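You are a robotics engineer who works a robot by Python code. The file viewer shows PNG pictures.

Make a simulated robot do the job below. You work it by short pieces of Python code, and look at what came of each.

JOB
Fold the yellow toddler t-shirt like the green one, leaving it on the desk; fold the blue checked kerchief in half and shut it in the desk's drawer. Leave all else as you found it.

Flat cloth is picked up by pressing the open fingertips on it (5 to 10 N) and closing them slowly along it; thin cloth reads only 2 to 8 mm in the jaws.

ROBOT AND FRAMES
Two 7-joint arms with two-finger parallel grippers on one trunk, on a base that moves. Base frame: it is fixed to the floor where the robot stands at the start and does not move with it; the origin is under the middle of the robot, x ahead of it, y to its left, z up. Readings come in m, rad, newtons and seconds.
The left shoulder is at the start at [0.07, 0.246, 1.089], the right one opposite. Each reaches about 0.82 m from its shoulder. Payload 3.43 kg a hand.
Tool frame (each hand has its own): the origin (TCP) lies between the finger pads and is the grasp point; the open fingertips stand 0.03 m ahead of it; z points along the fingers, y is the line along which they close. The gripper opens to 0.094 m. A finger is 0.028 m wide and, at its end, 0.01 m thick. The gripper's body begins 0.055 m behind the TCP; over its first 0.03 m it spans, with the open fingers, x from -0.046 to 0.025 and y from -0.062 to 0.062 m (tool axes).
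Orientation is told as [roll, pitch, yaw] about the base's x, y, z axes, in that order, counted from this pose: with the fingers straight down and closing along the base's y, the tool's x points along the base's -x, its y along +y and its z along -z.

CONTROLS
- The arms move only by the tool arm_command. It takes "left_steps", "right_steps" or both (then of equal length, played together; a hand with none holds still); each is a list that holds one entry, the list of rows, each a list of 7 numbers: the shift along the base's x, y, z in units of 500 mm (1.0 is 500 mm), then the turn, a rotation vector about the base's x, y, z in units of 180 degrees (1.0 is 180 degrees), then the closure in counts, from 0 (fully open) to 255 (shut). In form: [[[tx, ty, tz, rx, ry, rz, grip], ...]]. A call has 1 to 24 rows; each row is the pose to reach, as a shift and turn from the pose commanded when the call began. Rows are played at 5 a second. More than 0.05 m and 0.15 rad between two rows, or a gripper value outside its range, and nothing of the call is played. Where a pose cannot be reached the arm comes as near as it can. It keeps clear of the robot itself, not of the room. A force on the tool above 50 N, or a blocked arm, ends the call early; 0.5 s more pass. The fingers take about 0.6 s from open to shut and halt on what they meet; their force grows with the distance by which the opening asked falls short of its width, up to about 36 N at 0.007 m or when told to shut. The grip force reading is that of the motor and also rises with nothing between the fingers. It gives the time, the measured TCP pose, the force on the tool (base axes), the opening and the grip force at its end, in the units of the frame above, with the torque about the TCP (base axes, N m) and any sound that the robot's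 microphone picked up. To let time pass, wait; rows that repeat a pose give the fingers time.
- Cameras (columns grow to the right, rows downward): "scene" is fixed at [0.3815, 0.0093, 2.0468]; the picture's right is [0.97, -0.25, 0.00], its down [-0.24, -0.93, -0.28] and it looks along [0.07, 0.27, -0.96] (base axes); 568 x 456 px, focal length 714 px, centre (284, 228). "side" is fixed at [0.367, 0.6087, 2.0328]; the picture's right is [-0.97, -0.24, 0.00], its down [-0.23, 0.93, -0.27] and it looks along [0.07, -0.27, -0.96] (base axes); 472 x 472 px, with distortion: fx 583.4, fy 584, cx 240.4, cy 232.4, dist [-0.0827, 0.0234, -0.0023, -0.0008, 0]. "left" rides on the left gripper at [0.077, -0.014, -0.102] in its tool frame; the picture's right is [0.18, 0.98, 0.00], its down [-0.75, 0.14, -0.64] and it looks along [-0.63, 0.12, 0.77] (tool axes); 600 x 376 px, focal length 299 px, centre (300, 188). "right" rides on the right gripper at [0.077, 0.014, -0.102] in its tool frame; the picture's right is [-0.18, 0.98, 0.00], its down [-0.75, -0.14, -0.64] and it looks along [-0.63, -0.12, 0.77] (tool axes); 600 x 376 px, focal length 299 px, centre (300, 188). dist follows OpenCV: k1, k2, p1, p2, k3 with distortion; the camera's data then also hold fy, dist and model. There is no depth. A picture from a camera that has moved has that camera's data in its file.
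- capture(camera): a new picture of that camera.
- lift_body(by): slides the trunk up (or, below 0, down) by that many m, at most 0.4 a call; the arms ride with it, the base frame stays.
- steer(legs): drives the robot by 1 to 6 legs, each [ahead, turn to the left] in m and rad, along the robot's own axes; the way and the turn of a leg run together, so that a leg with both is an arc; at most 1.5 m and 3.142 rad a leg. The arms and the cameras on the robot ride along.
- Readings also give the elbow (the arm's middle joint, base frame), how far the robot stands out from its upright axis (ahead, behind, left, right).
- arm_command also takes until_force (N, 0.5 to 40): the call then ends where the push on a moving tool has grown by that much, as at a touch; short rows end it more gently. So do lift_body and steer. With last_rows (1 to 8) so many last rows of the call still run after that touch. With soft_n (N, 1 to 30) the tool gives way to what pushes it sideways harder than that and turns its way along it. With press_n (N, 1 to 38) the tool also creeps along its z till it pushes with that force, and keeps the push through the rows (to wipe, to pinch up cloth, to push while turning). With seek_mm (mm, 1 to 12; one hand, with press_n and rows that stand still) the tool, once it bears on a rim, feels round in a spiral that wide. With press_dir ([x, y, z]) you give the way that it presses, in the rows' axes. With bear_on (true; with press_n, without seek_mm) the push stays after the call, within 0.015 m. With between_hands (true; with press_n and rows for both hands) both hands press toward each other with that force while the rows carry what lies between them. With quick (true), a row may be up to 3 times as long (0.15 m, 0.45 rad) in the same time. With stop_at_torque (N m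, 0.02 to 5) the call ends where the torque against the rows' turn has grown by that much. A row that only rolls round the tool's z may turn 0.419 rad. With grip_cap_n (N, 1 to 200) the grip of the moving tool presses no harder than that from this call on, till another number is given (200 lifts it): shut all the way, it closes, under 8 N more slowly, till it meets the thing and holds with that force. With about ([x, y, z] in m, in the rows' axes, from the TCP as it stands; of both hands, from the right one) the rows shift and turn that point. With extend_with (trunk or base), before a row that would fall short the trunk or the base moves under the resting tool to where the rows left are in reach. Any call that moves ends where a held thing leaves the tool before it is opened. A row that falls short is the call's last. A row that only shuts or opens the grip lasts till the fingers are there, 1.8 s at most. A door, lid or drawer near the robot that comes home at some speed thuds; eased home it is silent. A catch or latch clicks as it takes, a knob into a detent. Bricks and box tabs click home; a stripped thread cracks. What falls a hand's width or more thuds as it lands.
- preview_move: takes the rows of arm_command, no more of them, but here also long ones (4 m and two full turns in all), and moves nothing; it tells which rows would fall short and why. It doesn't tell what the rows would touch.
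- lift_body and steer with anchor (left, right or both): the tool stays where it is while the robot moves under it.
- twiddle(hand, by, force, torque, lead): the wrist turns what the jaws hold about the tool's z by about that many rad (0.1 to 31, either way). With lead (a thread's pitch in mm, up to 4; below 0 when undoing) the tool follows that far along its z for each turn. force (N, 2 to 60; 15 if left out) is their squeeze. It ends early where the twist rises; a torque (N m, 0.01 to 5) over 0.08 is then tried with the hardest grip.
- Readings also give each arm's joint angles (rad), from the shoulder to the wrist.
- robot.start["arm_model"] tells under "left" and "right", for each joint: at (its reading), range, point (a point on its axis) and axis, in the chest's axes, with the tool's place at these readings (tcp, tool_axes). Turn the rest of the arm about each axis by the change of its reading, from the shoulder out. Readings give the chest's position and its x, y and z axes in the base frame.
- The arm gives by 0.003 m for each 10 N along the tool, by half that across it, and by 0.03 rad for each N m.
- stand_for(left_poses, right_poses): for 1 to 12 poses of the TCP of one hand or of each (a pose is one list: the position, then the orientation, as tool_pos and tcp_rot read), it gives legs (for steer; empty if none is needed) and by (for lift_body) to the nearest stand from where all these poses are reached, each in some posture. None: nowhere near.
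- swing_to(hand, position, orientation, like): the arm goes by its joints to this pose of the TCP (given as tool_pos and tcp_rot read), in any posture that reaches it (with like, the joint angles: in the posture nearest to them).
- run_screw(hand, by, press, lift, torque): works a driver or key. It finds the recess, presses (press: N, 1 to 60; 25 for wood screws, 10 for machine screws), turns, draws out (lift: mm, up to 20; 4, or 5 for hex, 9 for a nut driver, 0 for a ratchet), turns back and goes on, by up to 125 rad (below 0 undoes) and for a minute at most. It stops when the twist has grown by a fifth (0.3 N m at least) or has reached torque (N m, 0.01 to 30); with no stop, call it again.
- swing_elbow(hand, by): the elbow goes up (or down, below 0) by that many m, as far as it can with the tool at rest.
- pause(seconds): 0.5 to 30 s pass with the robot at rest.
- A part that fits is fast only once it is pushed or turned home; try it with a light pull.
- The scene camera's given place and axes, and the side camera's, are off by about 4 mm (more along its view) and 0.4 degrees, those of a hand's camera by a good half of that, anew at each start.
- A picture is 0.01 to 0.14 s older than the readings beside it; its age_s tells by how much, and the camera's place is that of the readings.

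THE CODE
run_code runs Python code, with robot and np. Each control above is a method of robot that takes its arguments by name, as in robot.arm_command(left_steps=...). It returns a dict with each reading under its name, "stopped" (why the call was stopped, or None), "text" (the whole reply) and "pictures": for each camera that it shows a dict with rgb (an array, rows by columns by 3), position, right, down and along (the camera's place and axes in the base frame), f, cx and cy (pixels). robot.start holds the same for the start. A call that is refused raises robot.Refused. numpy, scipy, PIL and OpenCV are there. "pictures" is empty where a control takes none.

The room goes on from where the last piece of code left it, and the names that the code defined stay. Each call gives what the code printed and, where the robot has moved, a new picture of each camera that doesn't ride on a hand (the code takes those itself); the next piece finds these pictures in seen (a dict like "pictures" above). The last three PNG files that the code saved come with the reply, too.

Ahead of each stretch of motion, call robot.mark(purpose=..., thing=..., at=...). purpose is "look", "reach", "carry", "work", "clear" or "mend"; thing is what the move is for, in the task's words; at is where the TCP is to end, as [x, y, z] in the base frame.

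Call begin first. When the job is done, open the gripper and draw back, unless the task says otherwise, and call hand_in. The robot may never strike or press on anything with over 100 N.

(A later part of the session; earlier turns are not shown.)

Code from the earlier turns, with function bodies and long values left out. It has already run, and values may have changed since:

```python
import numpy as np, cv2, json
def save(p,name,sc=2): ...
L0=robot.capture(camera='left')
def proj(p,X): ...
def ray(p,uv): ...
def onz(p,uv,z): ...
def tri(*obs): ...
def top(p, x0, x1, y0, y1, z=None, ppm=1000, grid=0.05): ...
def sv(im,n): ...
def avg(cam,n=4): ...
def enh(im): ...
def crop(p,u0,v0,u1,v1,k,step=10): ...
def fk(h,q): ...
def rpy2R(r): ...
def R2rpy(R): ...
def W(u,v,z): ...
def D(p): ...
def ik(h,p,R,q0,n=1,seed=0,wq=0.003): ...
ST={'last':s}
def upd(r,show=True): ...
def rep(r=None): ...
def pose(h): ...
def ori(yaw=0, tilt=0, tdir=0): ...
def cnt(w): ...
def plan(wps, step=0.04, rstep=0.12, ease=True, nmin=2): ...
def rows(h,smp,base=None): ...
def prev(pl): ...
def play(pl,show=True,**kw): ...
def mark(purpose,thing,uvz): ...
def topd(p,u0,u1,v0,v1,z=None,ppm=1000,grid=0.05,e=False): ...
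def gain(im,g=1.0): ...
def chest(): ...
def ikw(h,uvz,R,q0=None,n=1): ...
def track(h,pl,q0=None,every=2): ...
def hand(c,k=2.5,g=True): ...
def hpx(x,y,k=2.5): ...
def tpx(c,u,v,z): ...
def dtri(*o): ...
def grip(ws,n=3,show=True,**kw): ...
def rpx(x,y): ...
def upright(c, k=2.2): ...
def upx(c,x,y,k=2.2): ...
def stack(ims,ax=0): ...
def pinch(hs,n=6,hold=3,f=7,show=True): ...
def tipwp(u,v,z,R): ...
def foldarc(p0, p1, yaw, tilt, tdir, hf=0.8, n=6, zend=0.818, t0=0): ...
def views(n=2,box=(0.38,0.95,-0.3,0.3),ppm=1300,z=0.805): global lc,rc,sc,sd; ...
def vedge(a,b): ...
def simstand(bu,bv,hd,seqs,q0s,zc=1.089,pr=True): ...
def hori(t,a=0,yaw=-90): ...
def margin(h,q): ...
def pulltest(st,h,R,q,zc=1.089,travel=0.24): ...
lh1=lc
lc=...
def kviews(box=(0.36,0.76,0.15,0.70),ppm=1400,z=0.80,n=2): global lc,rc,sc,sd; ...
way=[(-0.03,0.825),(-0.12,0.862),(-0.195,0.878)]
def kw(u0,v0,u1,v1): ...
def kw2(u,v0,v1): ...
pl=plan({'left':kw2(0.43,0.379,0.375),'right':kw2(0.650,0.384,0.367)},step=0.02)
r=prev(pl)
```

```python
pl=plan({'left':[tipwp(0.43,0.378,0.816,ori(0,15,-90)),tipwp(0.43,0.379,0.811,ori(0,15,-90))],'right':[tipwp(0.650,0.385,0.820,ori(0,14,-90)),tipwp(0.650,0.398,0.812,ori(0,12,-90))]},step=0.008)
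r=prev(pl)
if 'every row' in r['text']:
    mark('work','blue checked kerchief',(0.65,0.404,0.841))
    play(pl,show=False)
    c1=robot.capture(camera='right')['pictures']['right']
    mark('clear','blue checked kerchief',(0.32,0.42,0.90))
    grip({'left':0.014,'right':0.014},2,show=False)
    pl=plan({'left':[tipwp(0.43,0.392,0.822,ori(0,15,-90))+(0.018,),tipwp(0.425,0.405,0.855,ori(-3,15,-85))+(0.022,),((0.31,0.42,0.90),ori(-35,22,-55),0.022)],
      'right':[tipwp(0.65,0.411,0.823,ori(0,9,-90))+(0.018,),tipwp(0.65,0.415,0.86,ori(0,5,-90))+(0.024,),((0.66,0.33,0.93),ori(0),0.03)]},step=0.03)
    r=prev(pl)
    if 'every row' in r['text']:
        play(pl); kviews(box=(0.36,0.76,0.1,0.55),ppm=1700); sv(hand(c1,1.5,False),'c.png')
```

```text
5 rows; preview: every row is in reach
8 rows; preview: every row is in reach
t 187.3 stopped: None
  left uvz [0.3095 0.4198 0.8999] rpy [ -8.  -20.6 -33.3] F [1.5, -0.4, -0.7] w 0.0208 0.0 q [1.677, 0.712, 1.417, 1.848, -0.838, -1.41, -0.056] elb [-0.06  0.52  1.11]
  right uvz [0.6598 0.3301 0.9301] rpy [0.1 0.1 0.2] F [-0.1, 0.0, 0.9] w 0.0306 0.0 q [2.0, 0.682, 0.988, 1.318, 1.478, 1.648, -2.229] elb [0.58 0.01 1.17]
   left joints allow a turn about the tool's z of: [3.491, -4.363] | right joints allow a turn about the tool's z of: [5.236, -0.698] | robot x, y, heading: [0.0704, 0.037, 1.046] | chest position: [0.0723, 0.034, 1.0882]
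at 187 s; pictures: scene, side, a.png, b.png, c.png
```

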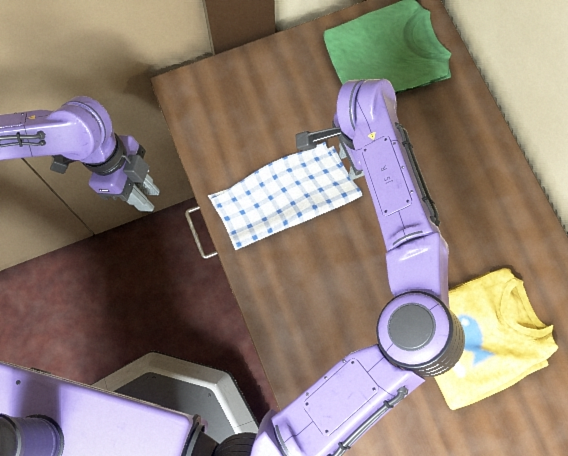

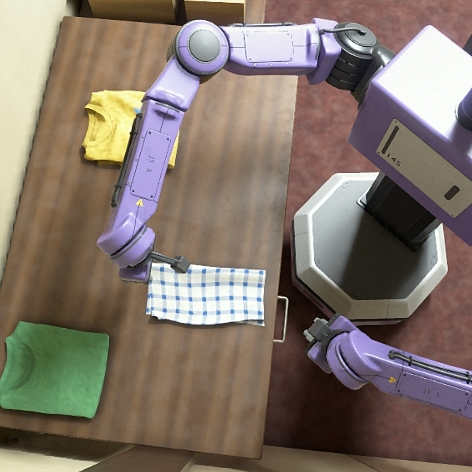

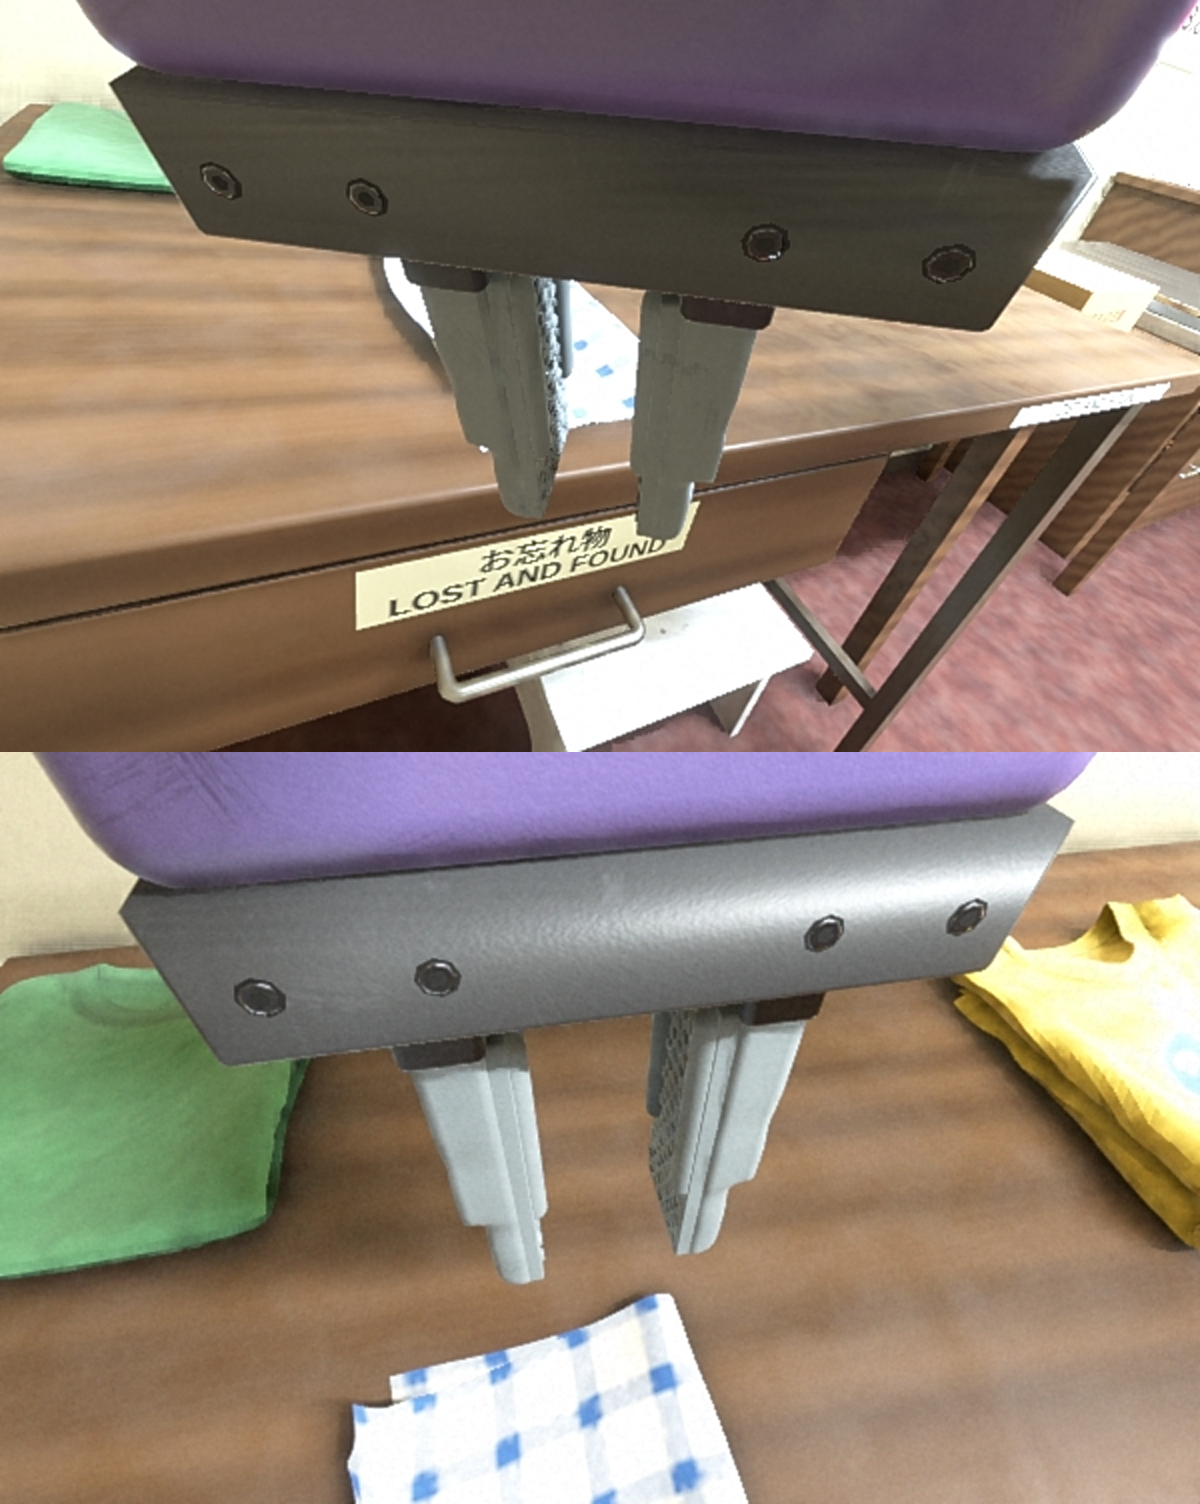

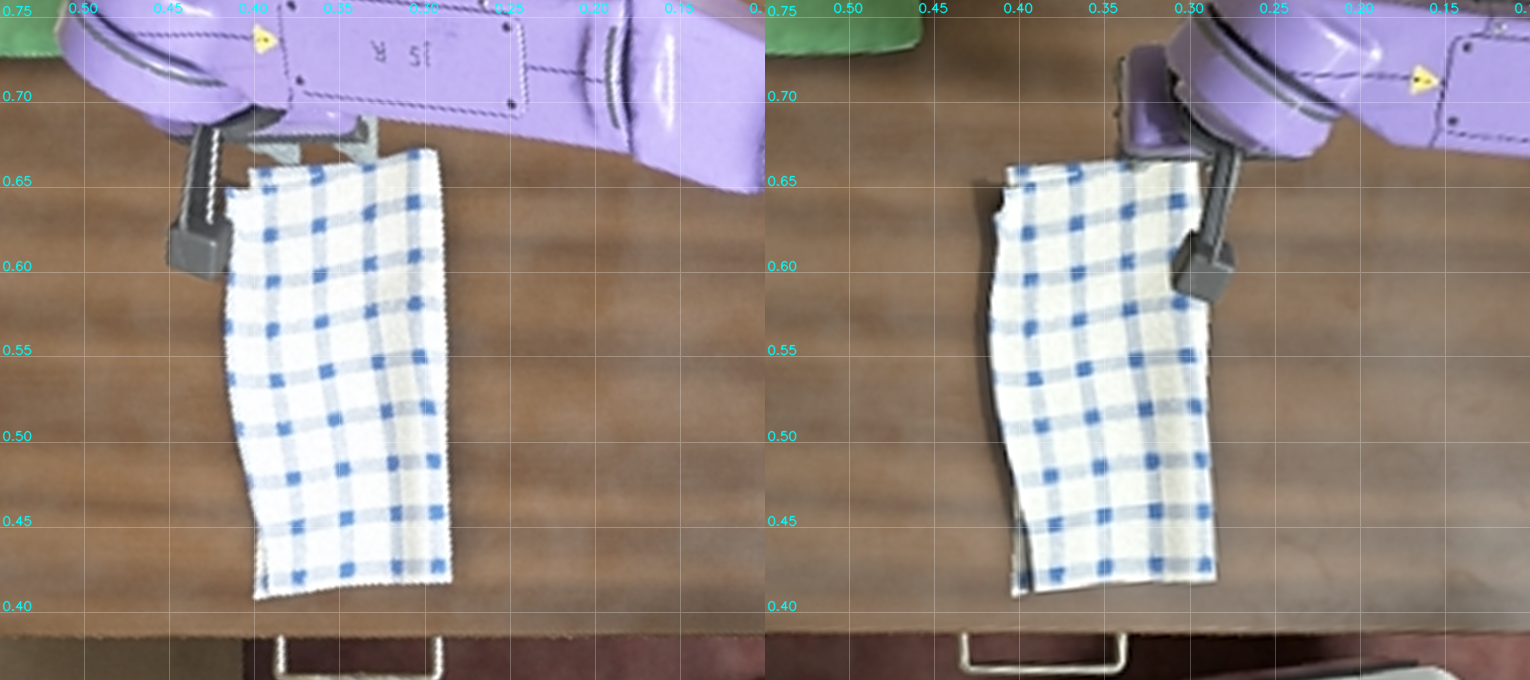

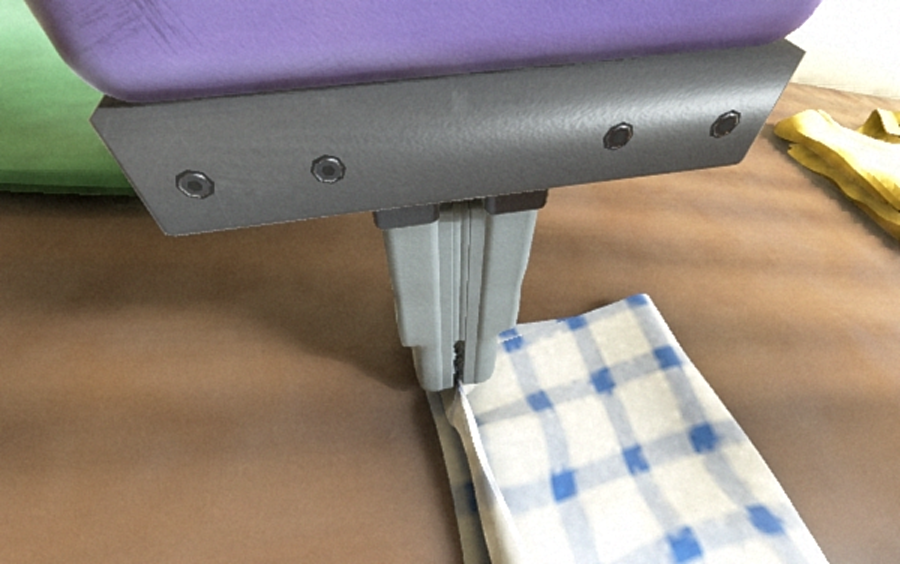

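```python
lh2=lc; l0=L0['pictures']['left']
h2=lambda x,y:hpx(x,y,2)
print('bend L',dtri((lh1,h2(593,620)),(lh2,h2(452,692)),(l0,(462,47))))
print('bend R',dtri((lh1,h2(765,635)),(lh2,h2(637,630)),(l0,(383,42))))
print('post L',dtri((lh1,h2(593,571)),(lh2,h2(437,641)),(l0,(455,71))))
print('post R',dtri((lh1,h2(766,586)),(lh2,h2(620,592)),(l0,(375,66))))
print('label TL',dtri((lh1,h2(523,520)),(lh2,h2(356,573)),(l0,(509,93))))
print('label BL',dtri((lh1,h2(529,551)),(lh2,h2(356,630)),(l0,(495,79))))
print('front BR',dtri((lh1,h2(1068,627)),(lh2,h2(835,555)),(l0,(227,50))))
print('front TR',dtri((lh1,h2(1178,567)),(lh2,h2(889,455)),(l0,(211,78))))
def clear(R,bar,s=0.008,w=0.022):
    tcp=W(*bar)-(0.03-s)*R[:,2]; out={}
    for n,xs,ys,zs in (('tips',(-.014,.014),(-w/2-.01,w/2+.01),(0.03,)),('fing',(-.014,.014),(-w/2-.018,w/2+.018),(0.01,-0.055)),('body',(-.046,.025),(-.062,.062),(-.055,-.085)),('cam',(.057,.097),(-.034,.006),(-.085,-.12))):
        P=np.array([D(tcp+R@np.array([x,y,z])) for x in xs for y in ys for z in zs]); out[n]=P[P[:,0].argmax()].round(3).tolist()
    return D(tcp).round(4),out
for t,a in ((45,-38),(50,-35),(45,-30)):
    print(t,a,clear(hori(t,a),(0.366,0.375,0.708)), pulltest((0.076,0.024,52.3),'left',hori(t,a),ST['last']['left_joint angles']))
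```

```text
bend L (array([0.3667, 0.4234, 0.7023]), [[0.9, 0.4], [-1.3, -0.5], [-0.1, 0.5]])
bend R (array([0.3652, 0.3288, 0.7067]), [[0.5, 0.8], [-1.0, -0.8], [0.1, 0.4]])
post L (array([0.3934, 0.4249, 0.7039]), [[0.2, -0.2], [-0.2, 0.2], [-0.1, 0.2]])
post R (array([0.3921, 0.3253, 0.7048]), [[0.6, -0.2], [-0.2, 0.6], [-0.3, -0.2]])
label TL (array([0.3941, 0.4604, 0.7633]), [[0.0, 0.1], [0.2, 0.4], [-0.1, -0.4]])
label BL (array([0.3916, 0.4605, 0.7302]), [[0.6, -0.1], [-0.6, 0.2], [-0.3, 0.1]])
front BR (array([0.3907, 0.1435, 0.6796]), [[1.0, -0.6], [-0.1, 0.7], [-0.4, 0.0]])
front TR (array([0.3919, 0.1439, 0.7697]), [[0.3, 0.5], [0.3, 0.3], [-0.3, -1.0]])
45 -38 (array([0.3537, 0.3885, 0.7203]), {'tips': [0.391, 0.381, 0.712], 'fing': [0.386, 0.393, 0.729], 'body': [0.378, 0.442, 0.784], 'cam': [0.353, 0.517, 0.73]}) ('err 0.000 margin 0.43 q6min 0.94 elbv 0.47', [0.84, 0.61, 1.81, 1.5, -0.89, -0.99, -2.12], [0.53, 1.35, 1.87, 2.01, -0.63, -0.94, -2.57], [-0.26, 0.44, 1.02])
50 -35 (array([0.3522, 0.3876, 0.7196]), {'tips': [0.391, 0.382, 0.715], 'fing': [0.383, 0.393, 0.731], 'body': [0.369, 0.44, 0.787], 'cam': [0.345, 0.516, 0.733]}) ('err 0.000 margin 0.25 q6min 0.84 elbv 0.47', [0.79, 0.65, 1.83, 1.55, -0.94, -0.88, -2.22], [0.43, 1.38, 1.92, 2.02, -0.57, -0.85, -2.75], [-0.27, 0.43, 1.02])
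45 -30 (array([0.3525, 0.386 , 0.7215]), {'tips': [0.391, 0.383, 0.713], 'fing': [0.384, 0.393, 0.731], 'body': [0.372, 0.435, 0.79], 'cam': [0.339, 0.513, 0.743]}) ('err 0.000 margin 0.40 q6min 0.71 elbv 0.48', [0.89, 0.67, 1.71, 1.63, -1.11, -0.78, -1.99], [0.59, 1.43, 1.76, 2.11, -0.76, -0.71, -2.58], [-0.27, 0.44, 1.03])
at 187 s; pictures: none, as the robot has not moved
```

```python
RH=hori(46,-33); bar=np.array([0.366,0.375,0.705]); dd=np.array([np.sin(np.radians(46)),0,-np.cos(np.radians(46))])
tcpH,cl=clear(RH,bar,s=0.007,w=0.018); print(tcpH,cl)
pre=tcpH-0.028*dd
pl=plan({'left':[((0.295,0.40,0.80),hori(42,-33),0.018),(tuple(pre),RH,0.018)]},step=0.03)
print(track('left',pl['left'])); r=prev(pl)
if 'every row' in r['text']:
    mark('reach',"desk's drawer",tuple(pre))
    play(pl); lh3=avg('left',2)
    im=np.ascontiguousarray(lh3['rgb']).copy(); im=cv2.resize(im,None,fx=2.4,fy=2.4,interpolation=cv2.INTER_CUBIC)
    for v in np.linspace(0.329,0.423,7):
        x,y=proj(lh3,W(0.366,v,0.705))*2.4; cv2.circle(im,(int(x),int(y)),3,(255,0,0),-1)
    sv(im[::-1,::-1],'a.png')
```

```text
[0.3521 0.3875 0.7184] {'tips': [0.389, 0.383, 0.709], 'fing': [0.382, 0.394, 0.727], 'body': [0.372, 0.438, 0.786], 'cam': [0.343, 0.515, 0.736]}
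(0.0, array([ 0.88,  0.75,  1.73,  1.69, -0.99, -0.83, -2.07]), array([-0.1 ,  0.48,  0.95]))
17 rows; preview: every row is in reach
t 191.2 stopped: None
  left uvz [0.3321 0.3873 0.7379] rpy [  50.9  -22.4 -114.9] F [2.0, -1.6, -2.8] w 0.0178 0.0 q [0.895, 0.75, 1.721, 1.688, -0.986, -0.827, -2.066] elb [-0.1   0.48  0.95]
  right uvz [0.6596 0.3301 0.9303] rpy [0.1 0.1 0.2] F [0.4, -0.2, 0.6] w 0.0306 0.0 q [1.997, 0.682, 0.991, 1.316, 1.477, 1.649, -2.229] elb [0.58 0.01 1.17]
   left joints allow a turn about the tool's z of: [1.047, -6.283] | robot x, y, heading: [0.0704, 0.037, 1.046] | chest position: [0.0721, 0.0338, 1.0884]
at 191 s; pictures: scene, side, a.png
```

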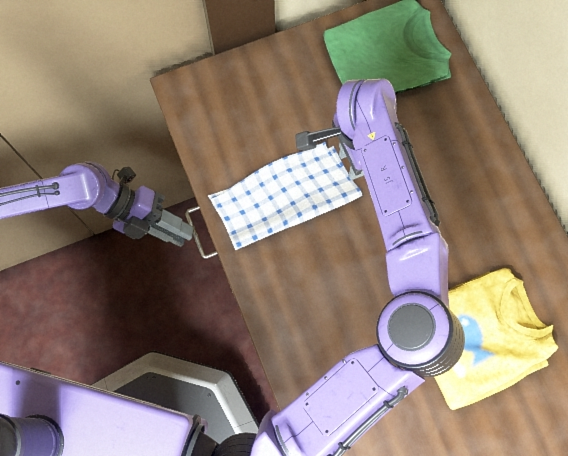

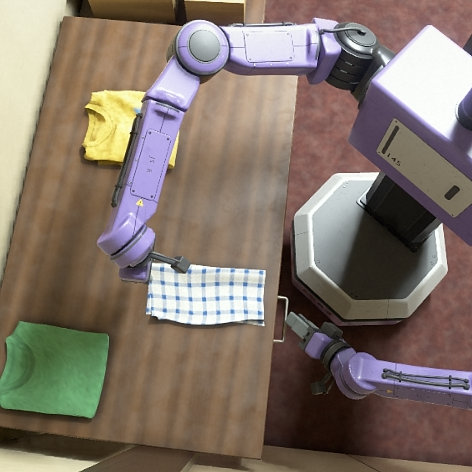

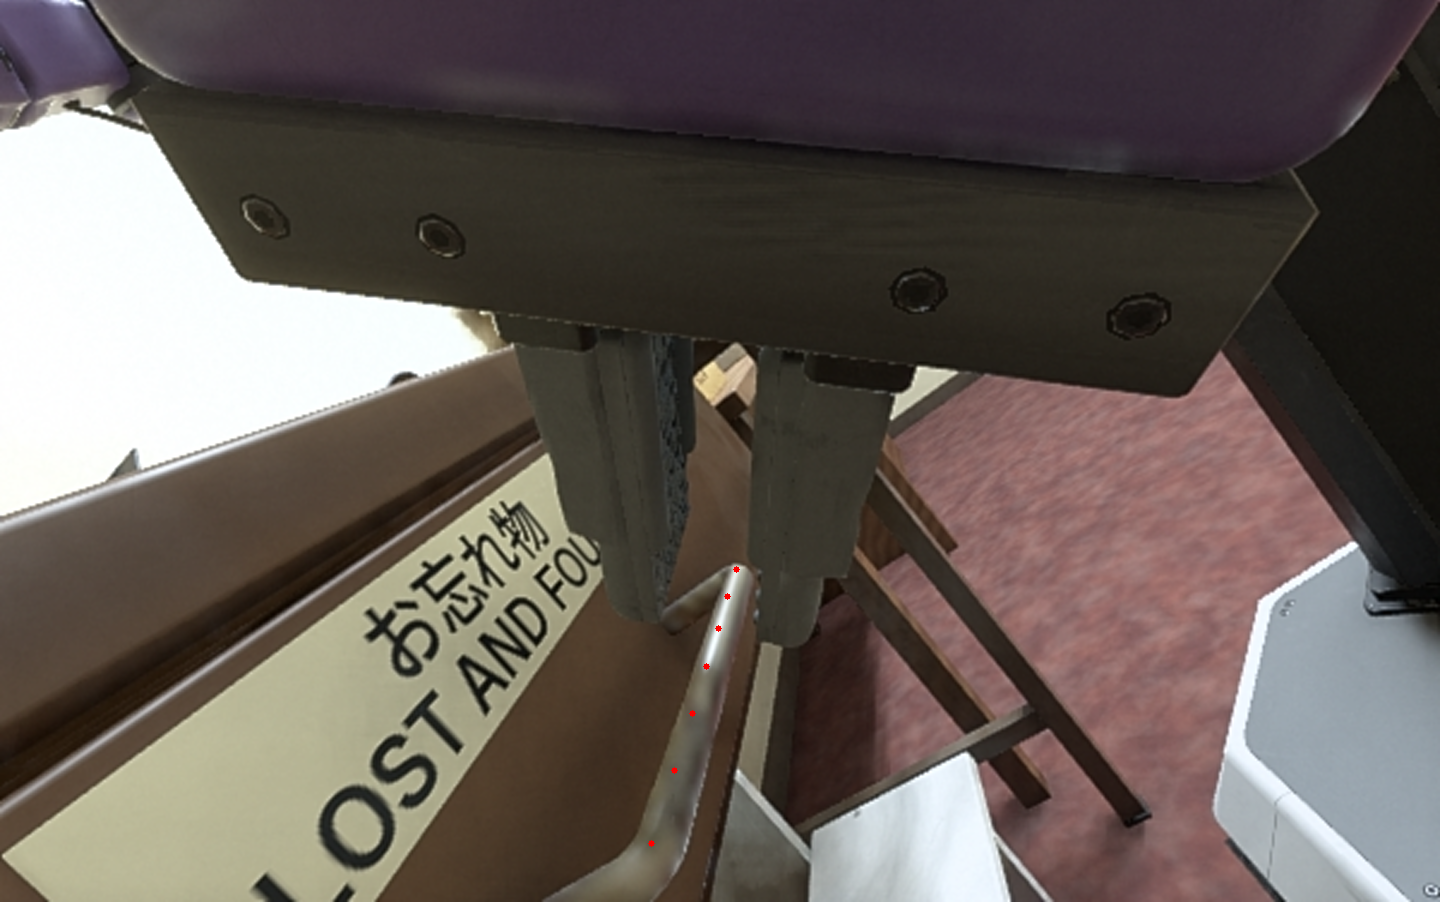

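```python
mark('reach',"desk's drawer",tuple(tcpH))
play(plan({'left':[(tuple(tcpH+np.array([-0.0005,0,-0.0005])),RH,0.018)]},step=0.01),show=False)
grip({'left':0},2)
mark('work',"desk's drawer",tuple(tcpH-np.array([0.24,0,0])))
p=D(pose('left')[0])
play(plan({'left':[(tuple(p-np.array([0.03,0,0])),None)]},step=0.006,ease=False),until_force=30)
```

```text
t 193.3 stopped: None
  left uvz [0.3513 0.3873 0.718 ] rpy [  51.4  -22.  -115. ] F [2.2, -2.0, -1.0] w 0.0076 35.4 q [0.86, 0.663, 1.742, 1.576, -0.99, -0.833, -2.117] elb [-0.08  0.48  0.93]
  right uvz [0.6594 0.3298 0.9304] rpy [0.1 0.1 0.2] F [0.3, 0.0, 0.6] w 0.0306 0.0 q [1.997, 0.682, 0.991, 1.316, 1.477, 1.649, -2.229] elb [0.58 0.01 1.17]
   left joints allow a turn about the tool's z of: [1.047, -6.283] | robot x, y, heading: [0.0704, 0.037, 1.046] | chest position: [0.072, 0.0335, 1.0885]
t 194.9 stopped: None
  left uvz [0.3243 0.3872 0.718 ] rpy [  51.6  -21.9 -115. ] F [10.2, 0.1, -3.5] w 0.0076 36.0 q [0.836, 0.754, 1.738, 1.665, -0.986, -0.808, -2.145] elb [-0.11  0.48  0.94]
  right uvz [0.6601 0.33   0.9298] rpy [0.1 0.2 0.2] F [0.1, -0.1, 0.3] w 0.0306 0.0 q [1.997, 0.682, 0.991, 1.316, 1.477, 1.649, -2.229] elb [0.58 0.01 1.17]
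   left joints allow a turn about the tool's z of: [1.047, -6.283] | robot x, y, heading: [0.0704, 0.037, 1.046] | chest position: [0.0728, 0.0338, 1.0884]
at 195 s; pictures: scene, side
```

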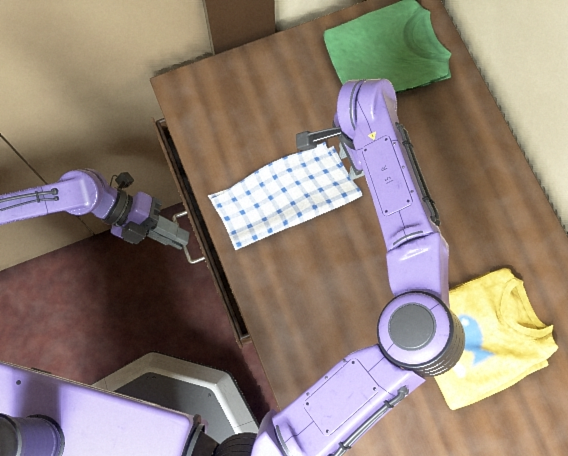

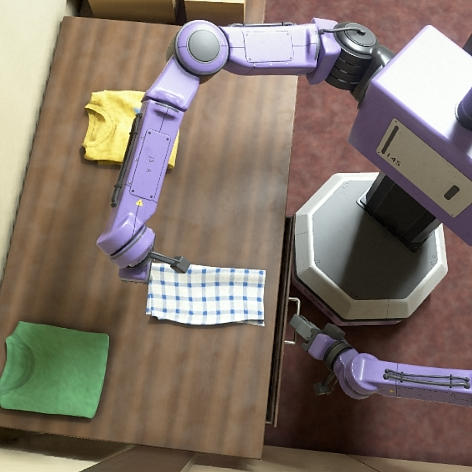

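```python
print('column foot',D(onz(seen['side'],(358,202),0.25)),D(onz(seen['side'],(412,251),0.25)))
p=D(pose('left')[0])
pl=plan({'left':[(tuple(p-np.array([0.15,0,0])),None)]},step=0.018); r=prev(pl)
play(pl)
if not ST['last']['stopped']:
    p=D(pose('left')[0])
    play(plan({'left':[(tuple(p-np.array([0.055,0,0])),None)]},step=0.008,ease=False),until_force=15)
sc=avg('scene',2);sd=avg('side',2)
sv(stack([topd(c,0.08,0.5,0.08,0.7,z=0.77,ppm=1250) for c in (sc,sd)],1),'b.png')
```

```text
column foot [ 0.13194577 -0.09213549  0.25      ] [-0.04884464  0.05268056  0.25      ]
10 rows; preview: every row is in reach
t 197.4 stopped: None
  left uvz [0.175  0.3879 0.7179] rpy [  51.6  -21.8 -115. ] F [10.9, -0.2, -2.9] w 0.0076 35.6 q [0.644, 1.216, 1.784, 1.986, -0.812, -0.773, -2.45] elb [-0.23  0.45  0.99]
  right uvz [0.6602 0.3301 0.9297] rpy [0.1 0.2 0.2] F [-0.4, -0.1, 0.2] w 0.0306 0.1 q [1.997, 0.682, 0.991, 1.316, 1.477, 1.648, -2.229] elb [0.58 0.01 1.17]
   left joints allow a turn about the tool's z of: [0.698, -6.283] | robot x, y, heading: [0.0704, 0.037, 1.046] | chest position: [0.0729, 0.034, 1.0888]
t 200.0 stopped: None
  left uvz [0.1196 0.3881 0.7179] rpy [  51.6  -21.8 -115. ] F [10.5, 0.5, -3.0] w 0.0076 35.8 q [0.578, 1.381, 1.78, 2.047, -0.668, -0.78, -2.648] elb [-0.27  0.44  1.02]
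  right uvz [0.6601 0.3302 0.9298] rpy [-0.   0.2  0.2] F [-0.3, 0.0, 0.1] w 0.0306 0.0 q [1.997, 0.682, 0.991, 1.316, 1.477, 1.648, -2.229] elb [0.58 0.01 1.17]
   left joints allow a turn about the tool's z of: [0.349, -5.76] | robot x, y, heading: [0.0704, 0.037, 1.046] | chest position: [0.0728, 0.034, 1.0887]
at 200 s; pictures: scene, side, b.png
```

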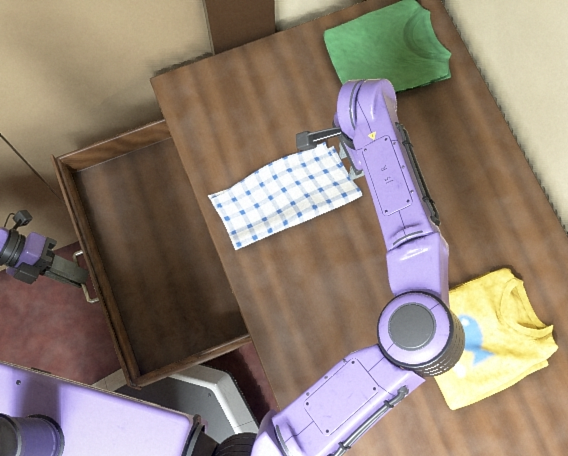

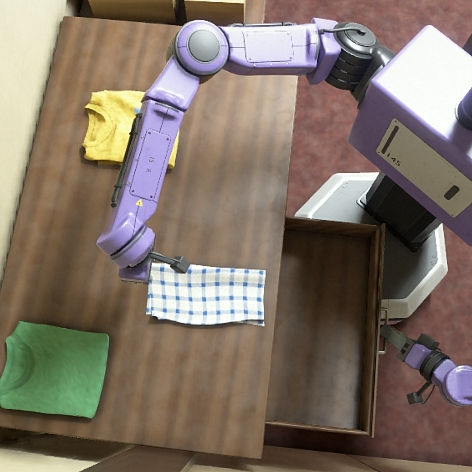

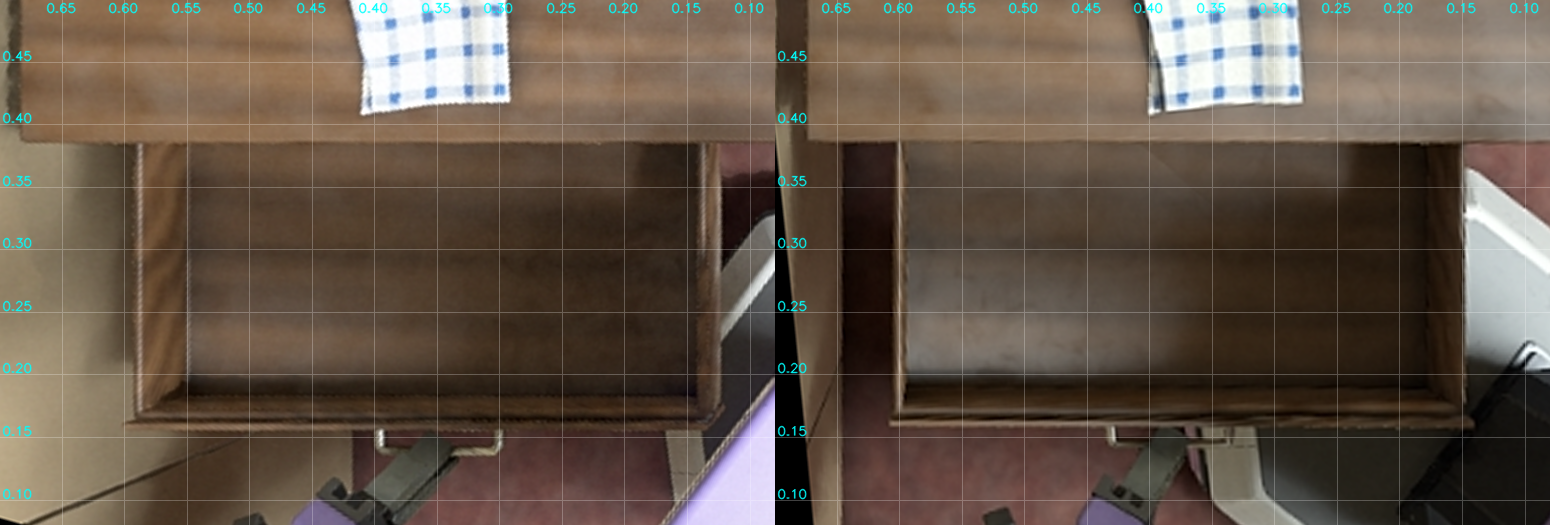

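```python
p=D(pose('left')[0]); HOPEN=p.copy()
mark('clear',"desk's drawer",tuple(p-0.03*dd))
grip({'left':0.018},1,show=False)
pl=plan({'left':[(tuple(p-0.03*dd),RH,0.018),((0.125,0.39,0.84),hori(38,-30),0.03),((0.30,0.35,0.905),ori(-40,15,-50),0.03),((0.42,0.303,0.89),ori(-5)),((0.44,0.298,0.86),ori(0))],
  'right':[(None,None),(None,None),((0.659,0.322,0.915),ori(0)),((0.656,0.309,0.88),ori(0)),((0.655,0.305,0.86),ori(0))]},step=0.04,rstep=0.13)
print(track('left',pl['left']),track('right',pl['right'])); r=prev(pl)
if 'every row' in r['text']:
    mark('reach','blue checked kerchief',(0.44,0.298,0.86))
    play(pl)
    lc=avg('left',2);rc=avg('right',2)
    sv(stack([topd(lc,0.36,0.54,0.22,0.42,z=0.803,ppm=3600,grid=0.02),topd(rc,0.58,0.76,0.22,0.42,z=0.803,ppm=3600,grid=0.02)],1),'a.png')
    sv(stack([hand(lc,2,False),hand(rc,2,False)]),'b.png')
```

```text
(0.0001, array([ 1.61, -0.05,  1.41,  1.37, -0.97, -1.71,  1.02]), array([0.13, 0.43, 1.1 ])) (0.0, array([ 1.9 ,  0.77,  0.97,  1.44,  1.44,  1.49, -2.11]), array([ 0.59, -0.01,  1.15]))
28 rows; preview: every row is in reach
t 209.6 stopped: None
  left uvz [0.4365 0.2978 0.8602] rpy [-0.5 -0.3  0.1] F [-0.2, 0.7, 0.5] w 0.0286 0.1 q [1.569, -0.03, 1.463, 1.391, -1.009, -1.752, 1.049] elb [0.13 0.43 1.08]
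  right uvz [0.6552 0.3044 0.8598] rpy [ 0.1  0.1 -0.3] F [0.3, 0.3, 0.6] w 0.0306 0.0 q [1.902, 0.771, 0.97, 1.438, 1.438, 1.485, -2.107] elb [ 0.59 -0.01  1.15]
   left joints allow a turn about the tool's z of: [4.363, -2.443] | right joints allow a turn about the tool's z of: [5.061, -0.873] | robot x, y, heading: [0.0704, 0.037, 1.046] | chest position: [0.072, 0.0336, 1.0889]
at 210 s; pictures: scene, side, a.png, b.png
```

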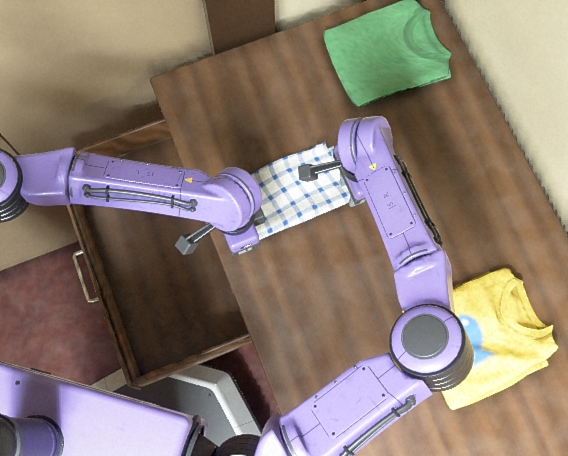

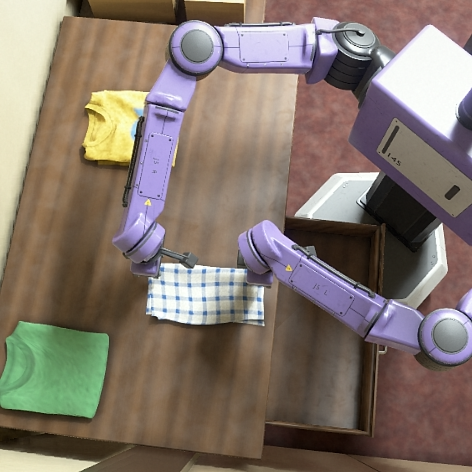

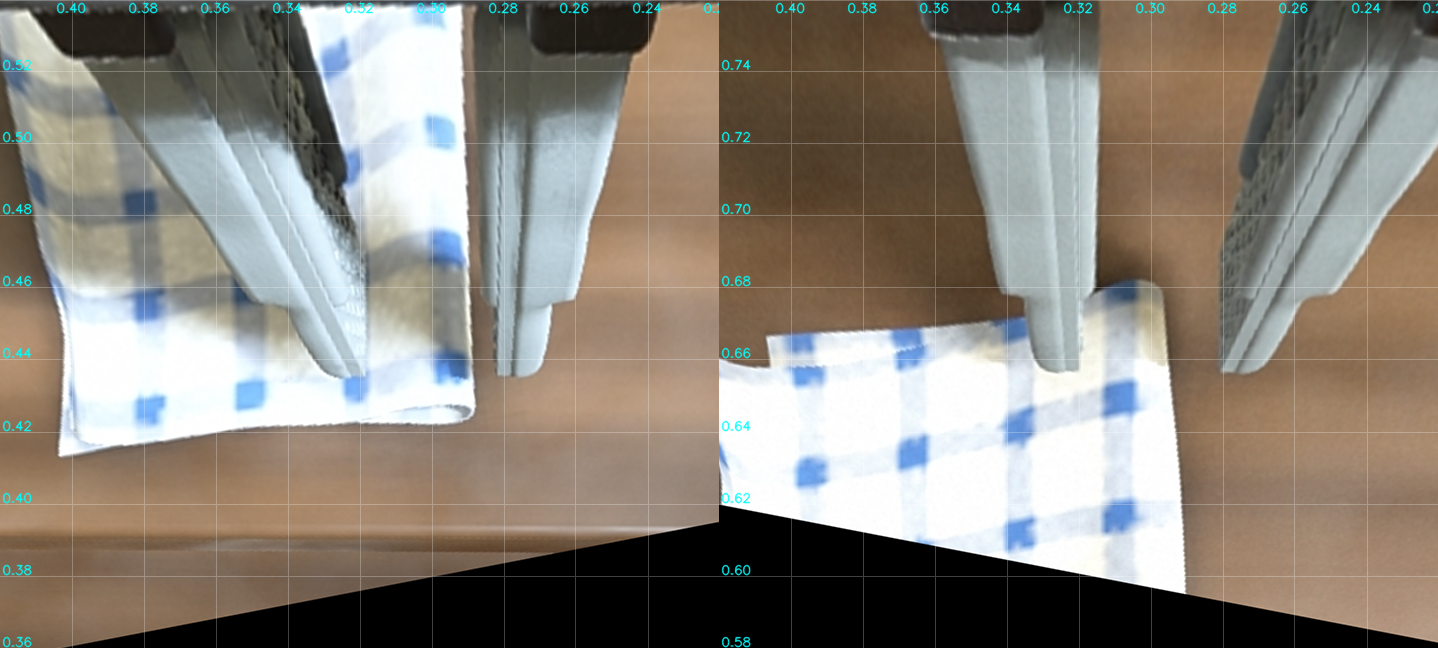

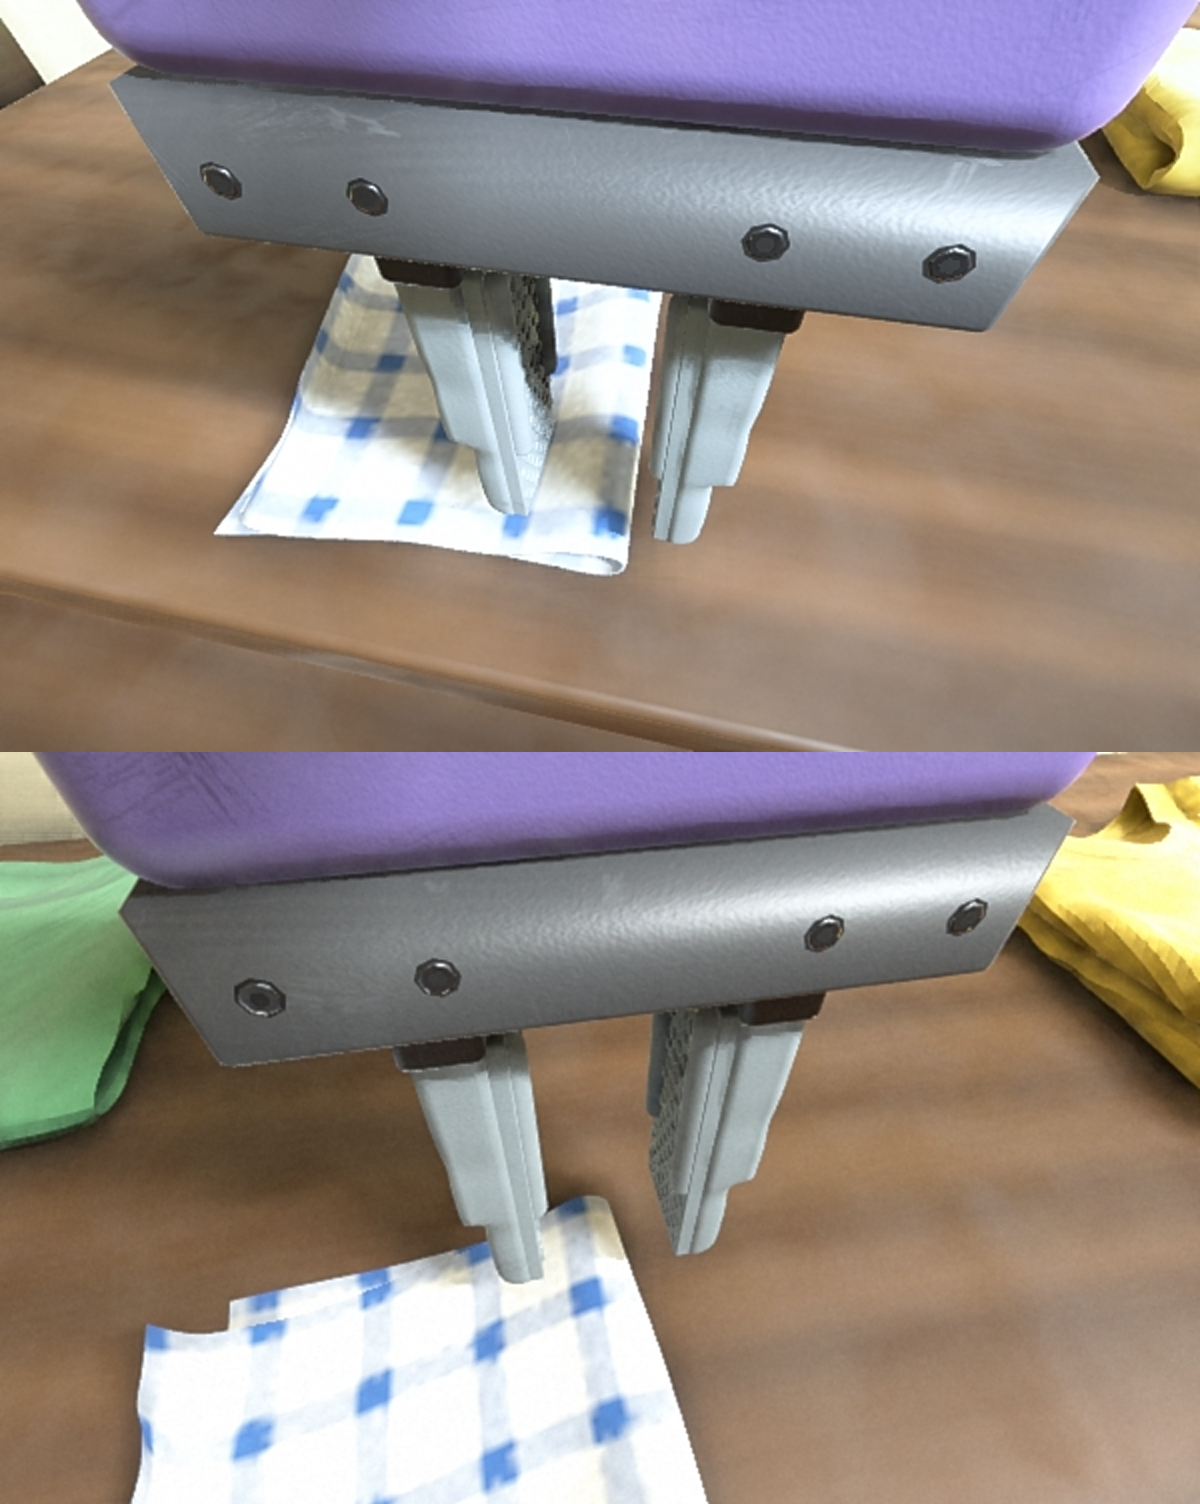

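```python
play(plan({'left':[((0.441,0.2995,0.835),ori(0))],'right':[((0.654,0.306,0.835),ori(0))]},step=0.012),show=False)
mark('work','blue checked kerchief',(0.441,0.2995,0.832))
pinch(['left','right'],hold=4,n=6,f=6)
kviews(box=(0.36,0.76,0.1,0.55),ppm=1700)
def rigid(cu,cv,z,yaw,L):
    a=np.radians(yaw); e=np.array([np.cos(a),np.sin(a)])
    return {'left':tipwp(*(np.array([cu,cv])-e*L/2),z,ori(yaw)),'right':tipwp(*(np.array([cu,cv])+e*L/2),z,ori(yaw))}
Lk=np.linalg.norm(pose('left')[0]-pose('right')[0])-0.001; print(Lk)
way=[(0.5475,0.315,0.85,1),(0.54,0.345,0.915,-5),(0.49,0.37,0.935,-28),(0.43,0.38,0.935,-52),(0.37,0.38,0.93,-75),(0.338,0.38,0.905,-88),(0.335,0.38,0.86,-90)]
ww=[rigid(*w,Lk) for w in way]
pl=plan({h:[w[h] for w in ww] for h in ('left','right')},step=0.025,rstep=0.1)
print(track('left',pl['left']),track('right',pl['right'])); r=prev(pl)
```

```text
t 213.7 stopped: None
  left uvz [0.4405 0.2979 0.8322] rpy [ 0.1 -0.3 -0. ] F [1.3, -0.8, 5.9] w 0.0095 35.4 q [1.51, -0.058, 1.44, 1.342, -1.08, -1.717, 1.016] elb [0.13 0.43 1.07]
  right uvz [0.6528 0.3068 0.8361] rpy [-0.  -0.1  0.2] F [-1.8, 0.9, 8.3] w 0.0024 36.5 q [1.848, 0.752, 0.97, 1.417, 1.438, 1.431, -2.087] elb [ 0.59 -0.    1.14]
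   left joints allow a turn about the tool's z of: [4.189, -2.443] | right joints allow a turn about the tool's z of: [5.061, -0.873] | robot x, y, heading: [0.0704, 0.037, 1.046] | chest position: [0.0706, 0.0326, 1.0897]
0.21152903331074557
(0.0, array([ 1.26,  0.44,  1.93,  1.56, -1.06, -2.23, -0.65]), array([0.01, 0.5 , 1.02])) (0.0, array([1.95, 0.54, 1.21, 2.17, 1.32, 1.5 , 0.44]), array([0.56, 0.05, 1.18]))
25 rows; preview: every row is in reach
at 214 s; pictures: scene, side, a.png, b.png
```

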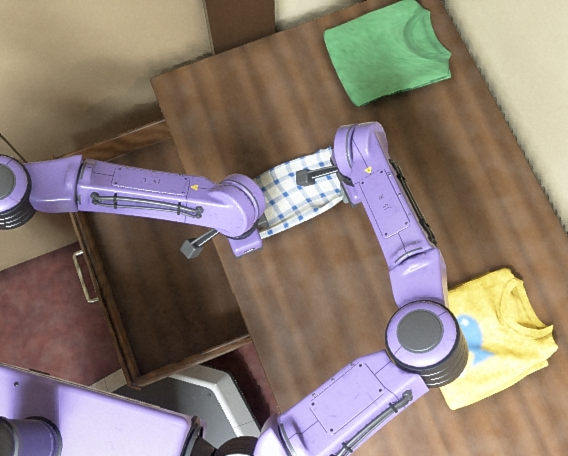

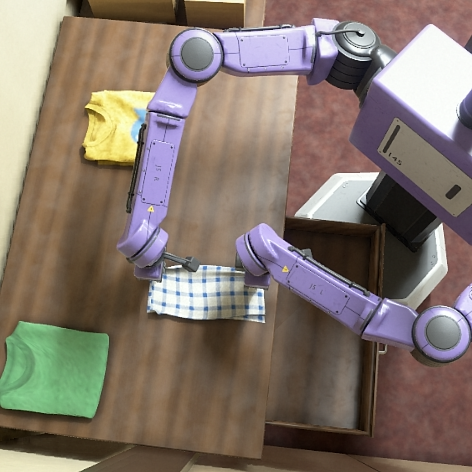

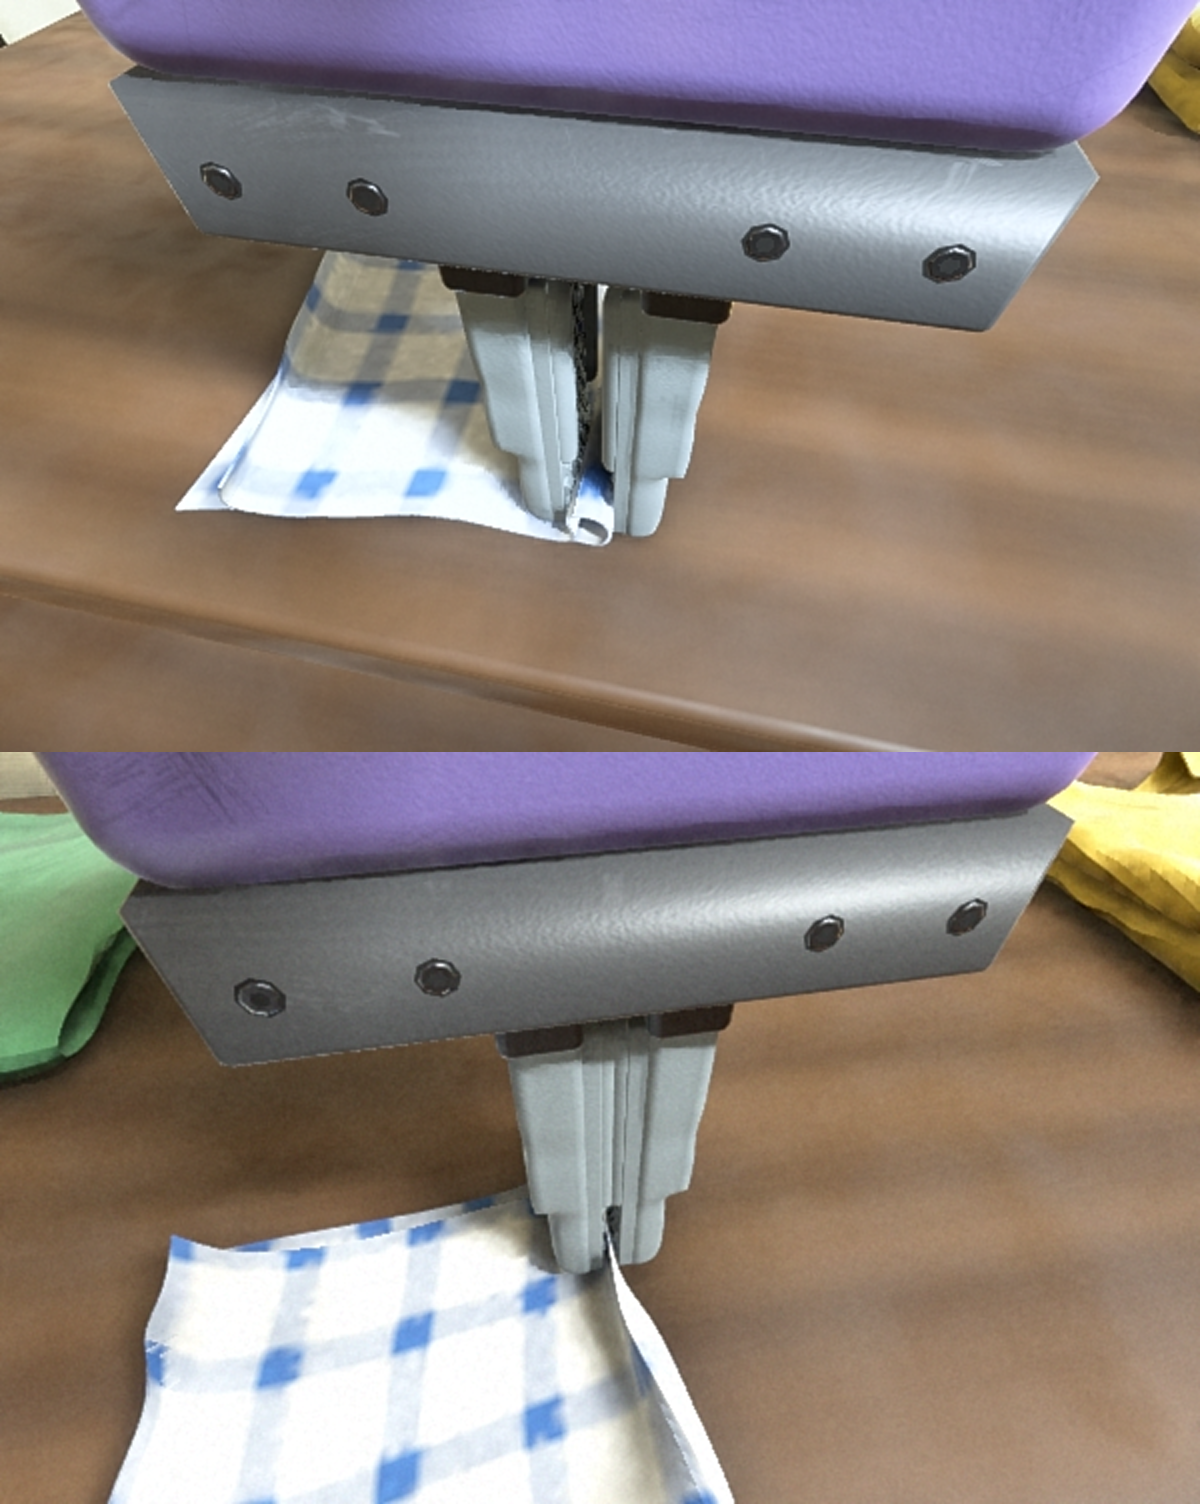

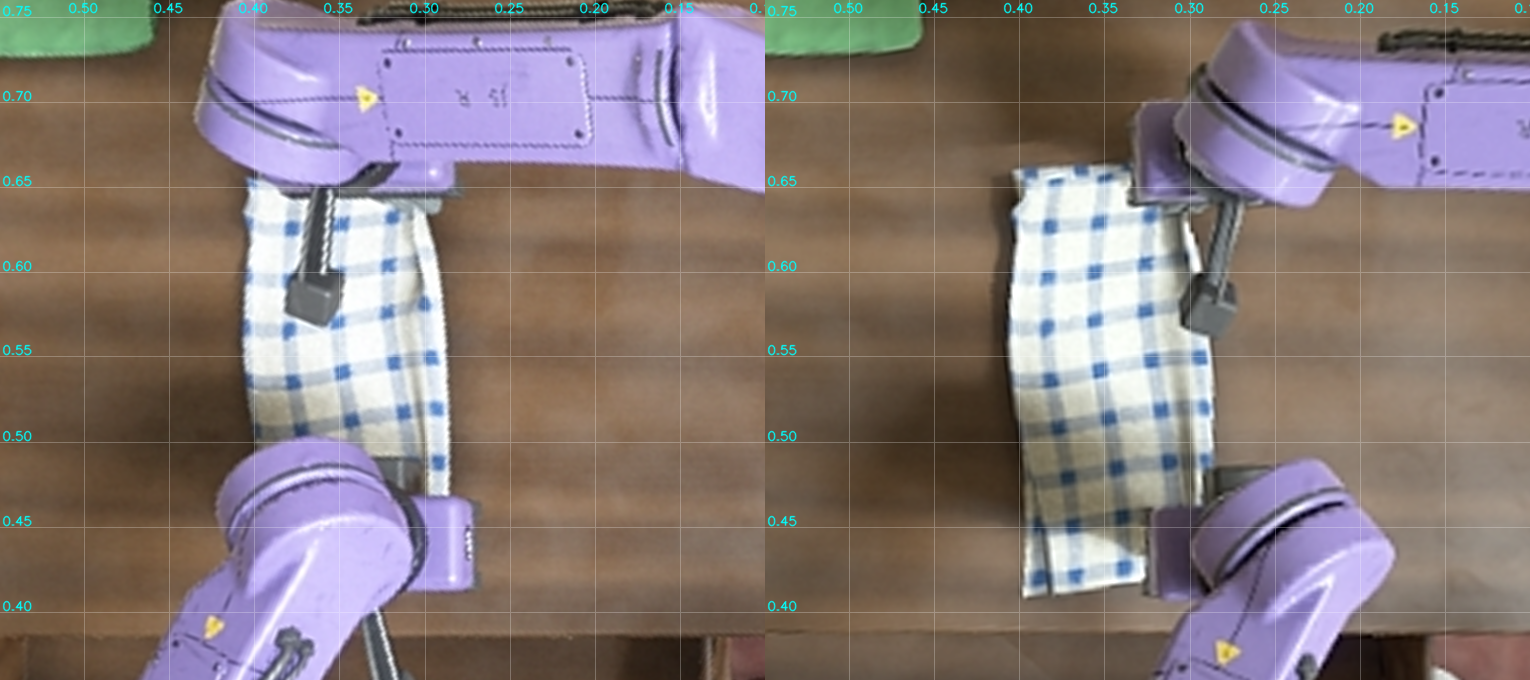

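```python
mark('carry','blue checked kerchief',(0.335,0.486,0.89))
ww=[rigid(0.547,0.312,0.838,1.5,Lk)]
play(plan({h:[w[h] for w in ww] for h in ('left','right')},step=0.012))
kviews(box=(0.36,0.76,0.1,0.55),ppm=1700,n=1)
```

```text
t 215.2 stopped: None
  left uvz [0.442  0.3106 0.8651] rpy [-0.1  0.1  1.7] F [-0.2, -0.4, -0.7] w 0.0093 35.8 q [1.576, -0.037, 1.47, 1.342, -0.988, -1.778, 1.045] elb [0.13 0.43 1.09]
  right uvz [0.6544 0.3134 0.8636] rpy [-0.1  0.   1.3] F [-0.3, 0.2, -0.4] w 0.0021 36.1 q [1.901, 0.738, 0.974, 1.405, 1.45, 1.497, -2.142] elb [ 0.59 -0.    1.15]
   left joints allow a turn about the tool's z of: [4.363, -2.443] | right joints allow a turn about the tool's z of: [5.236, -0.873] | robot x, y, heading: [0.0704, 0.037, 1.046] | chest position: [0.0719, 0.0336, 1.0884]
at 215 s; pictures: scene, side, a.png, b.png
```

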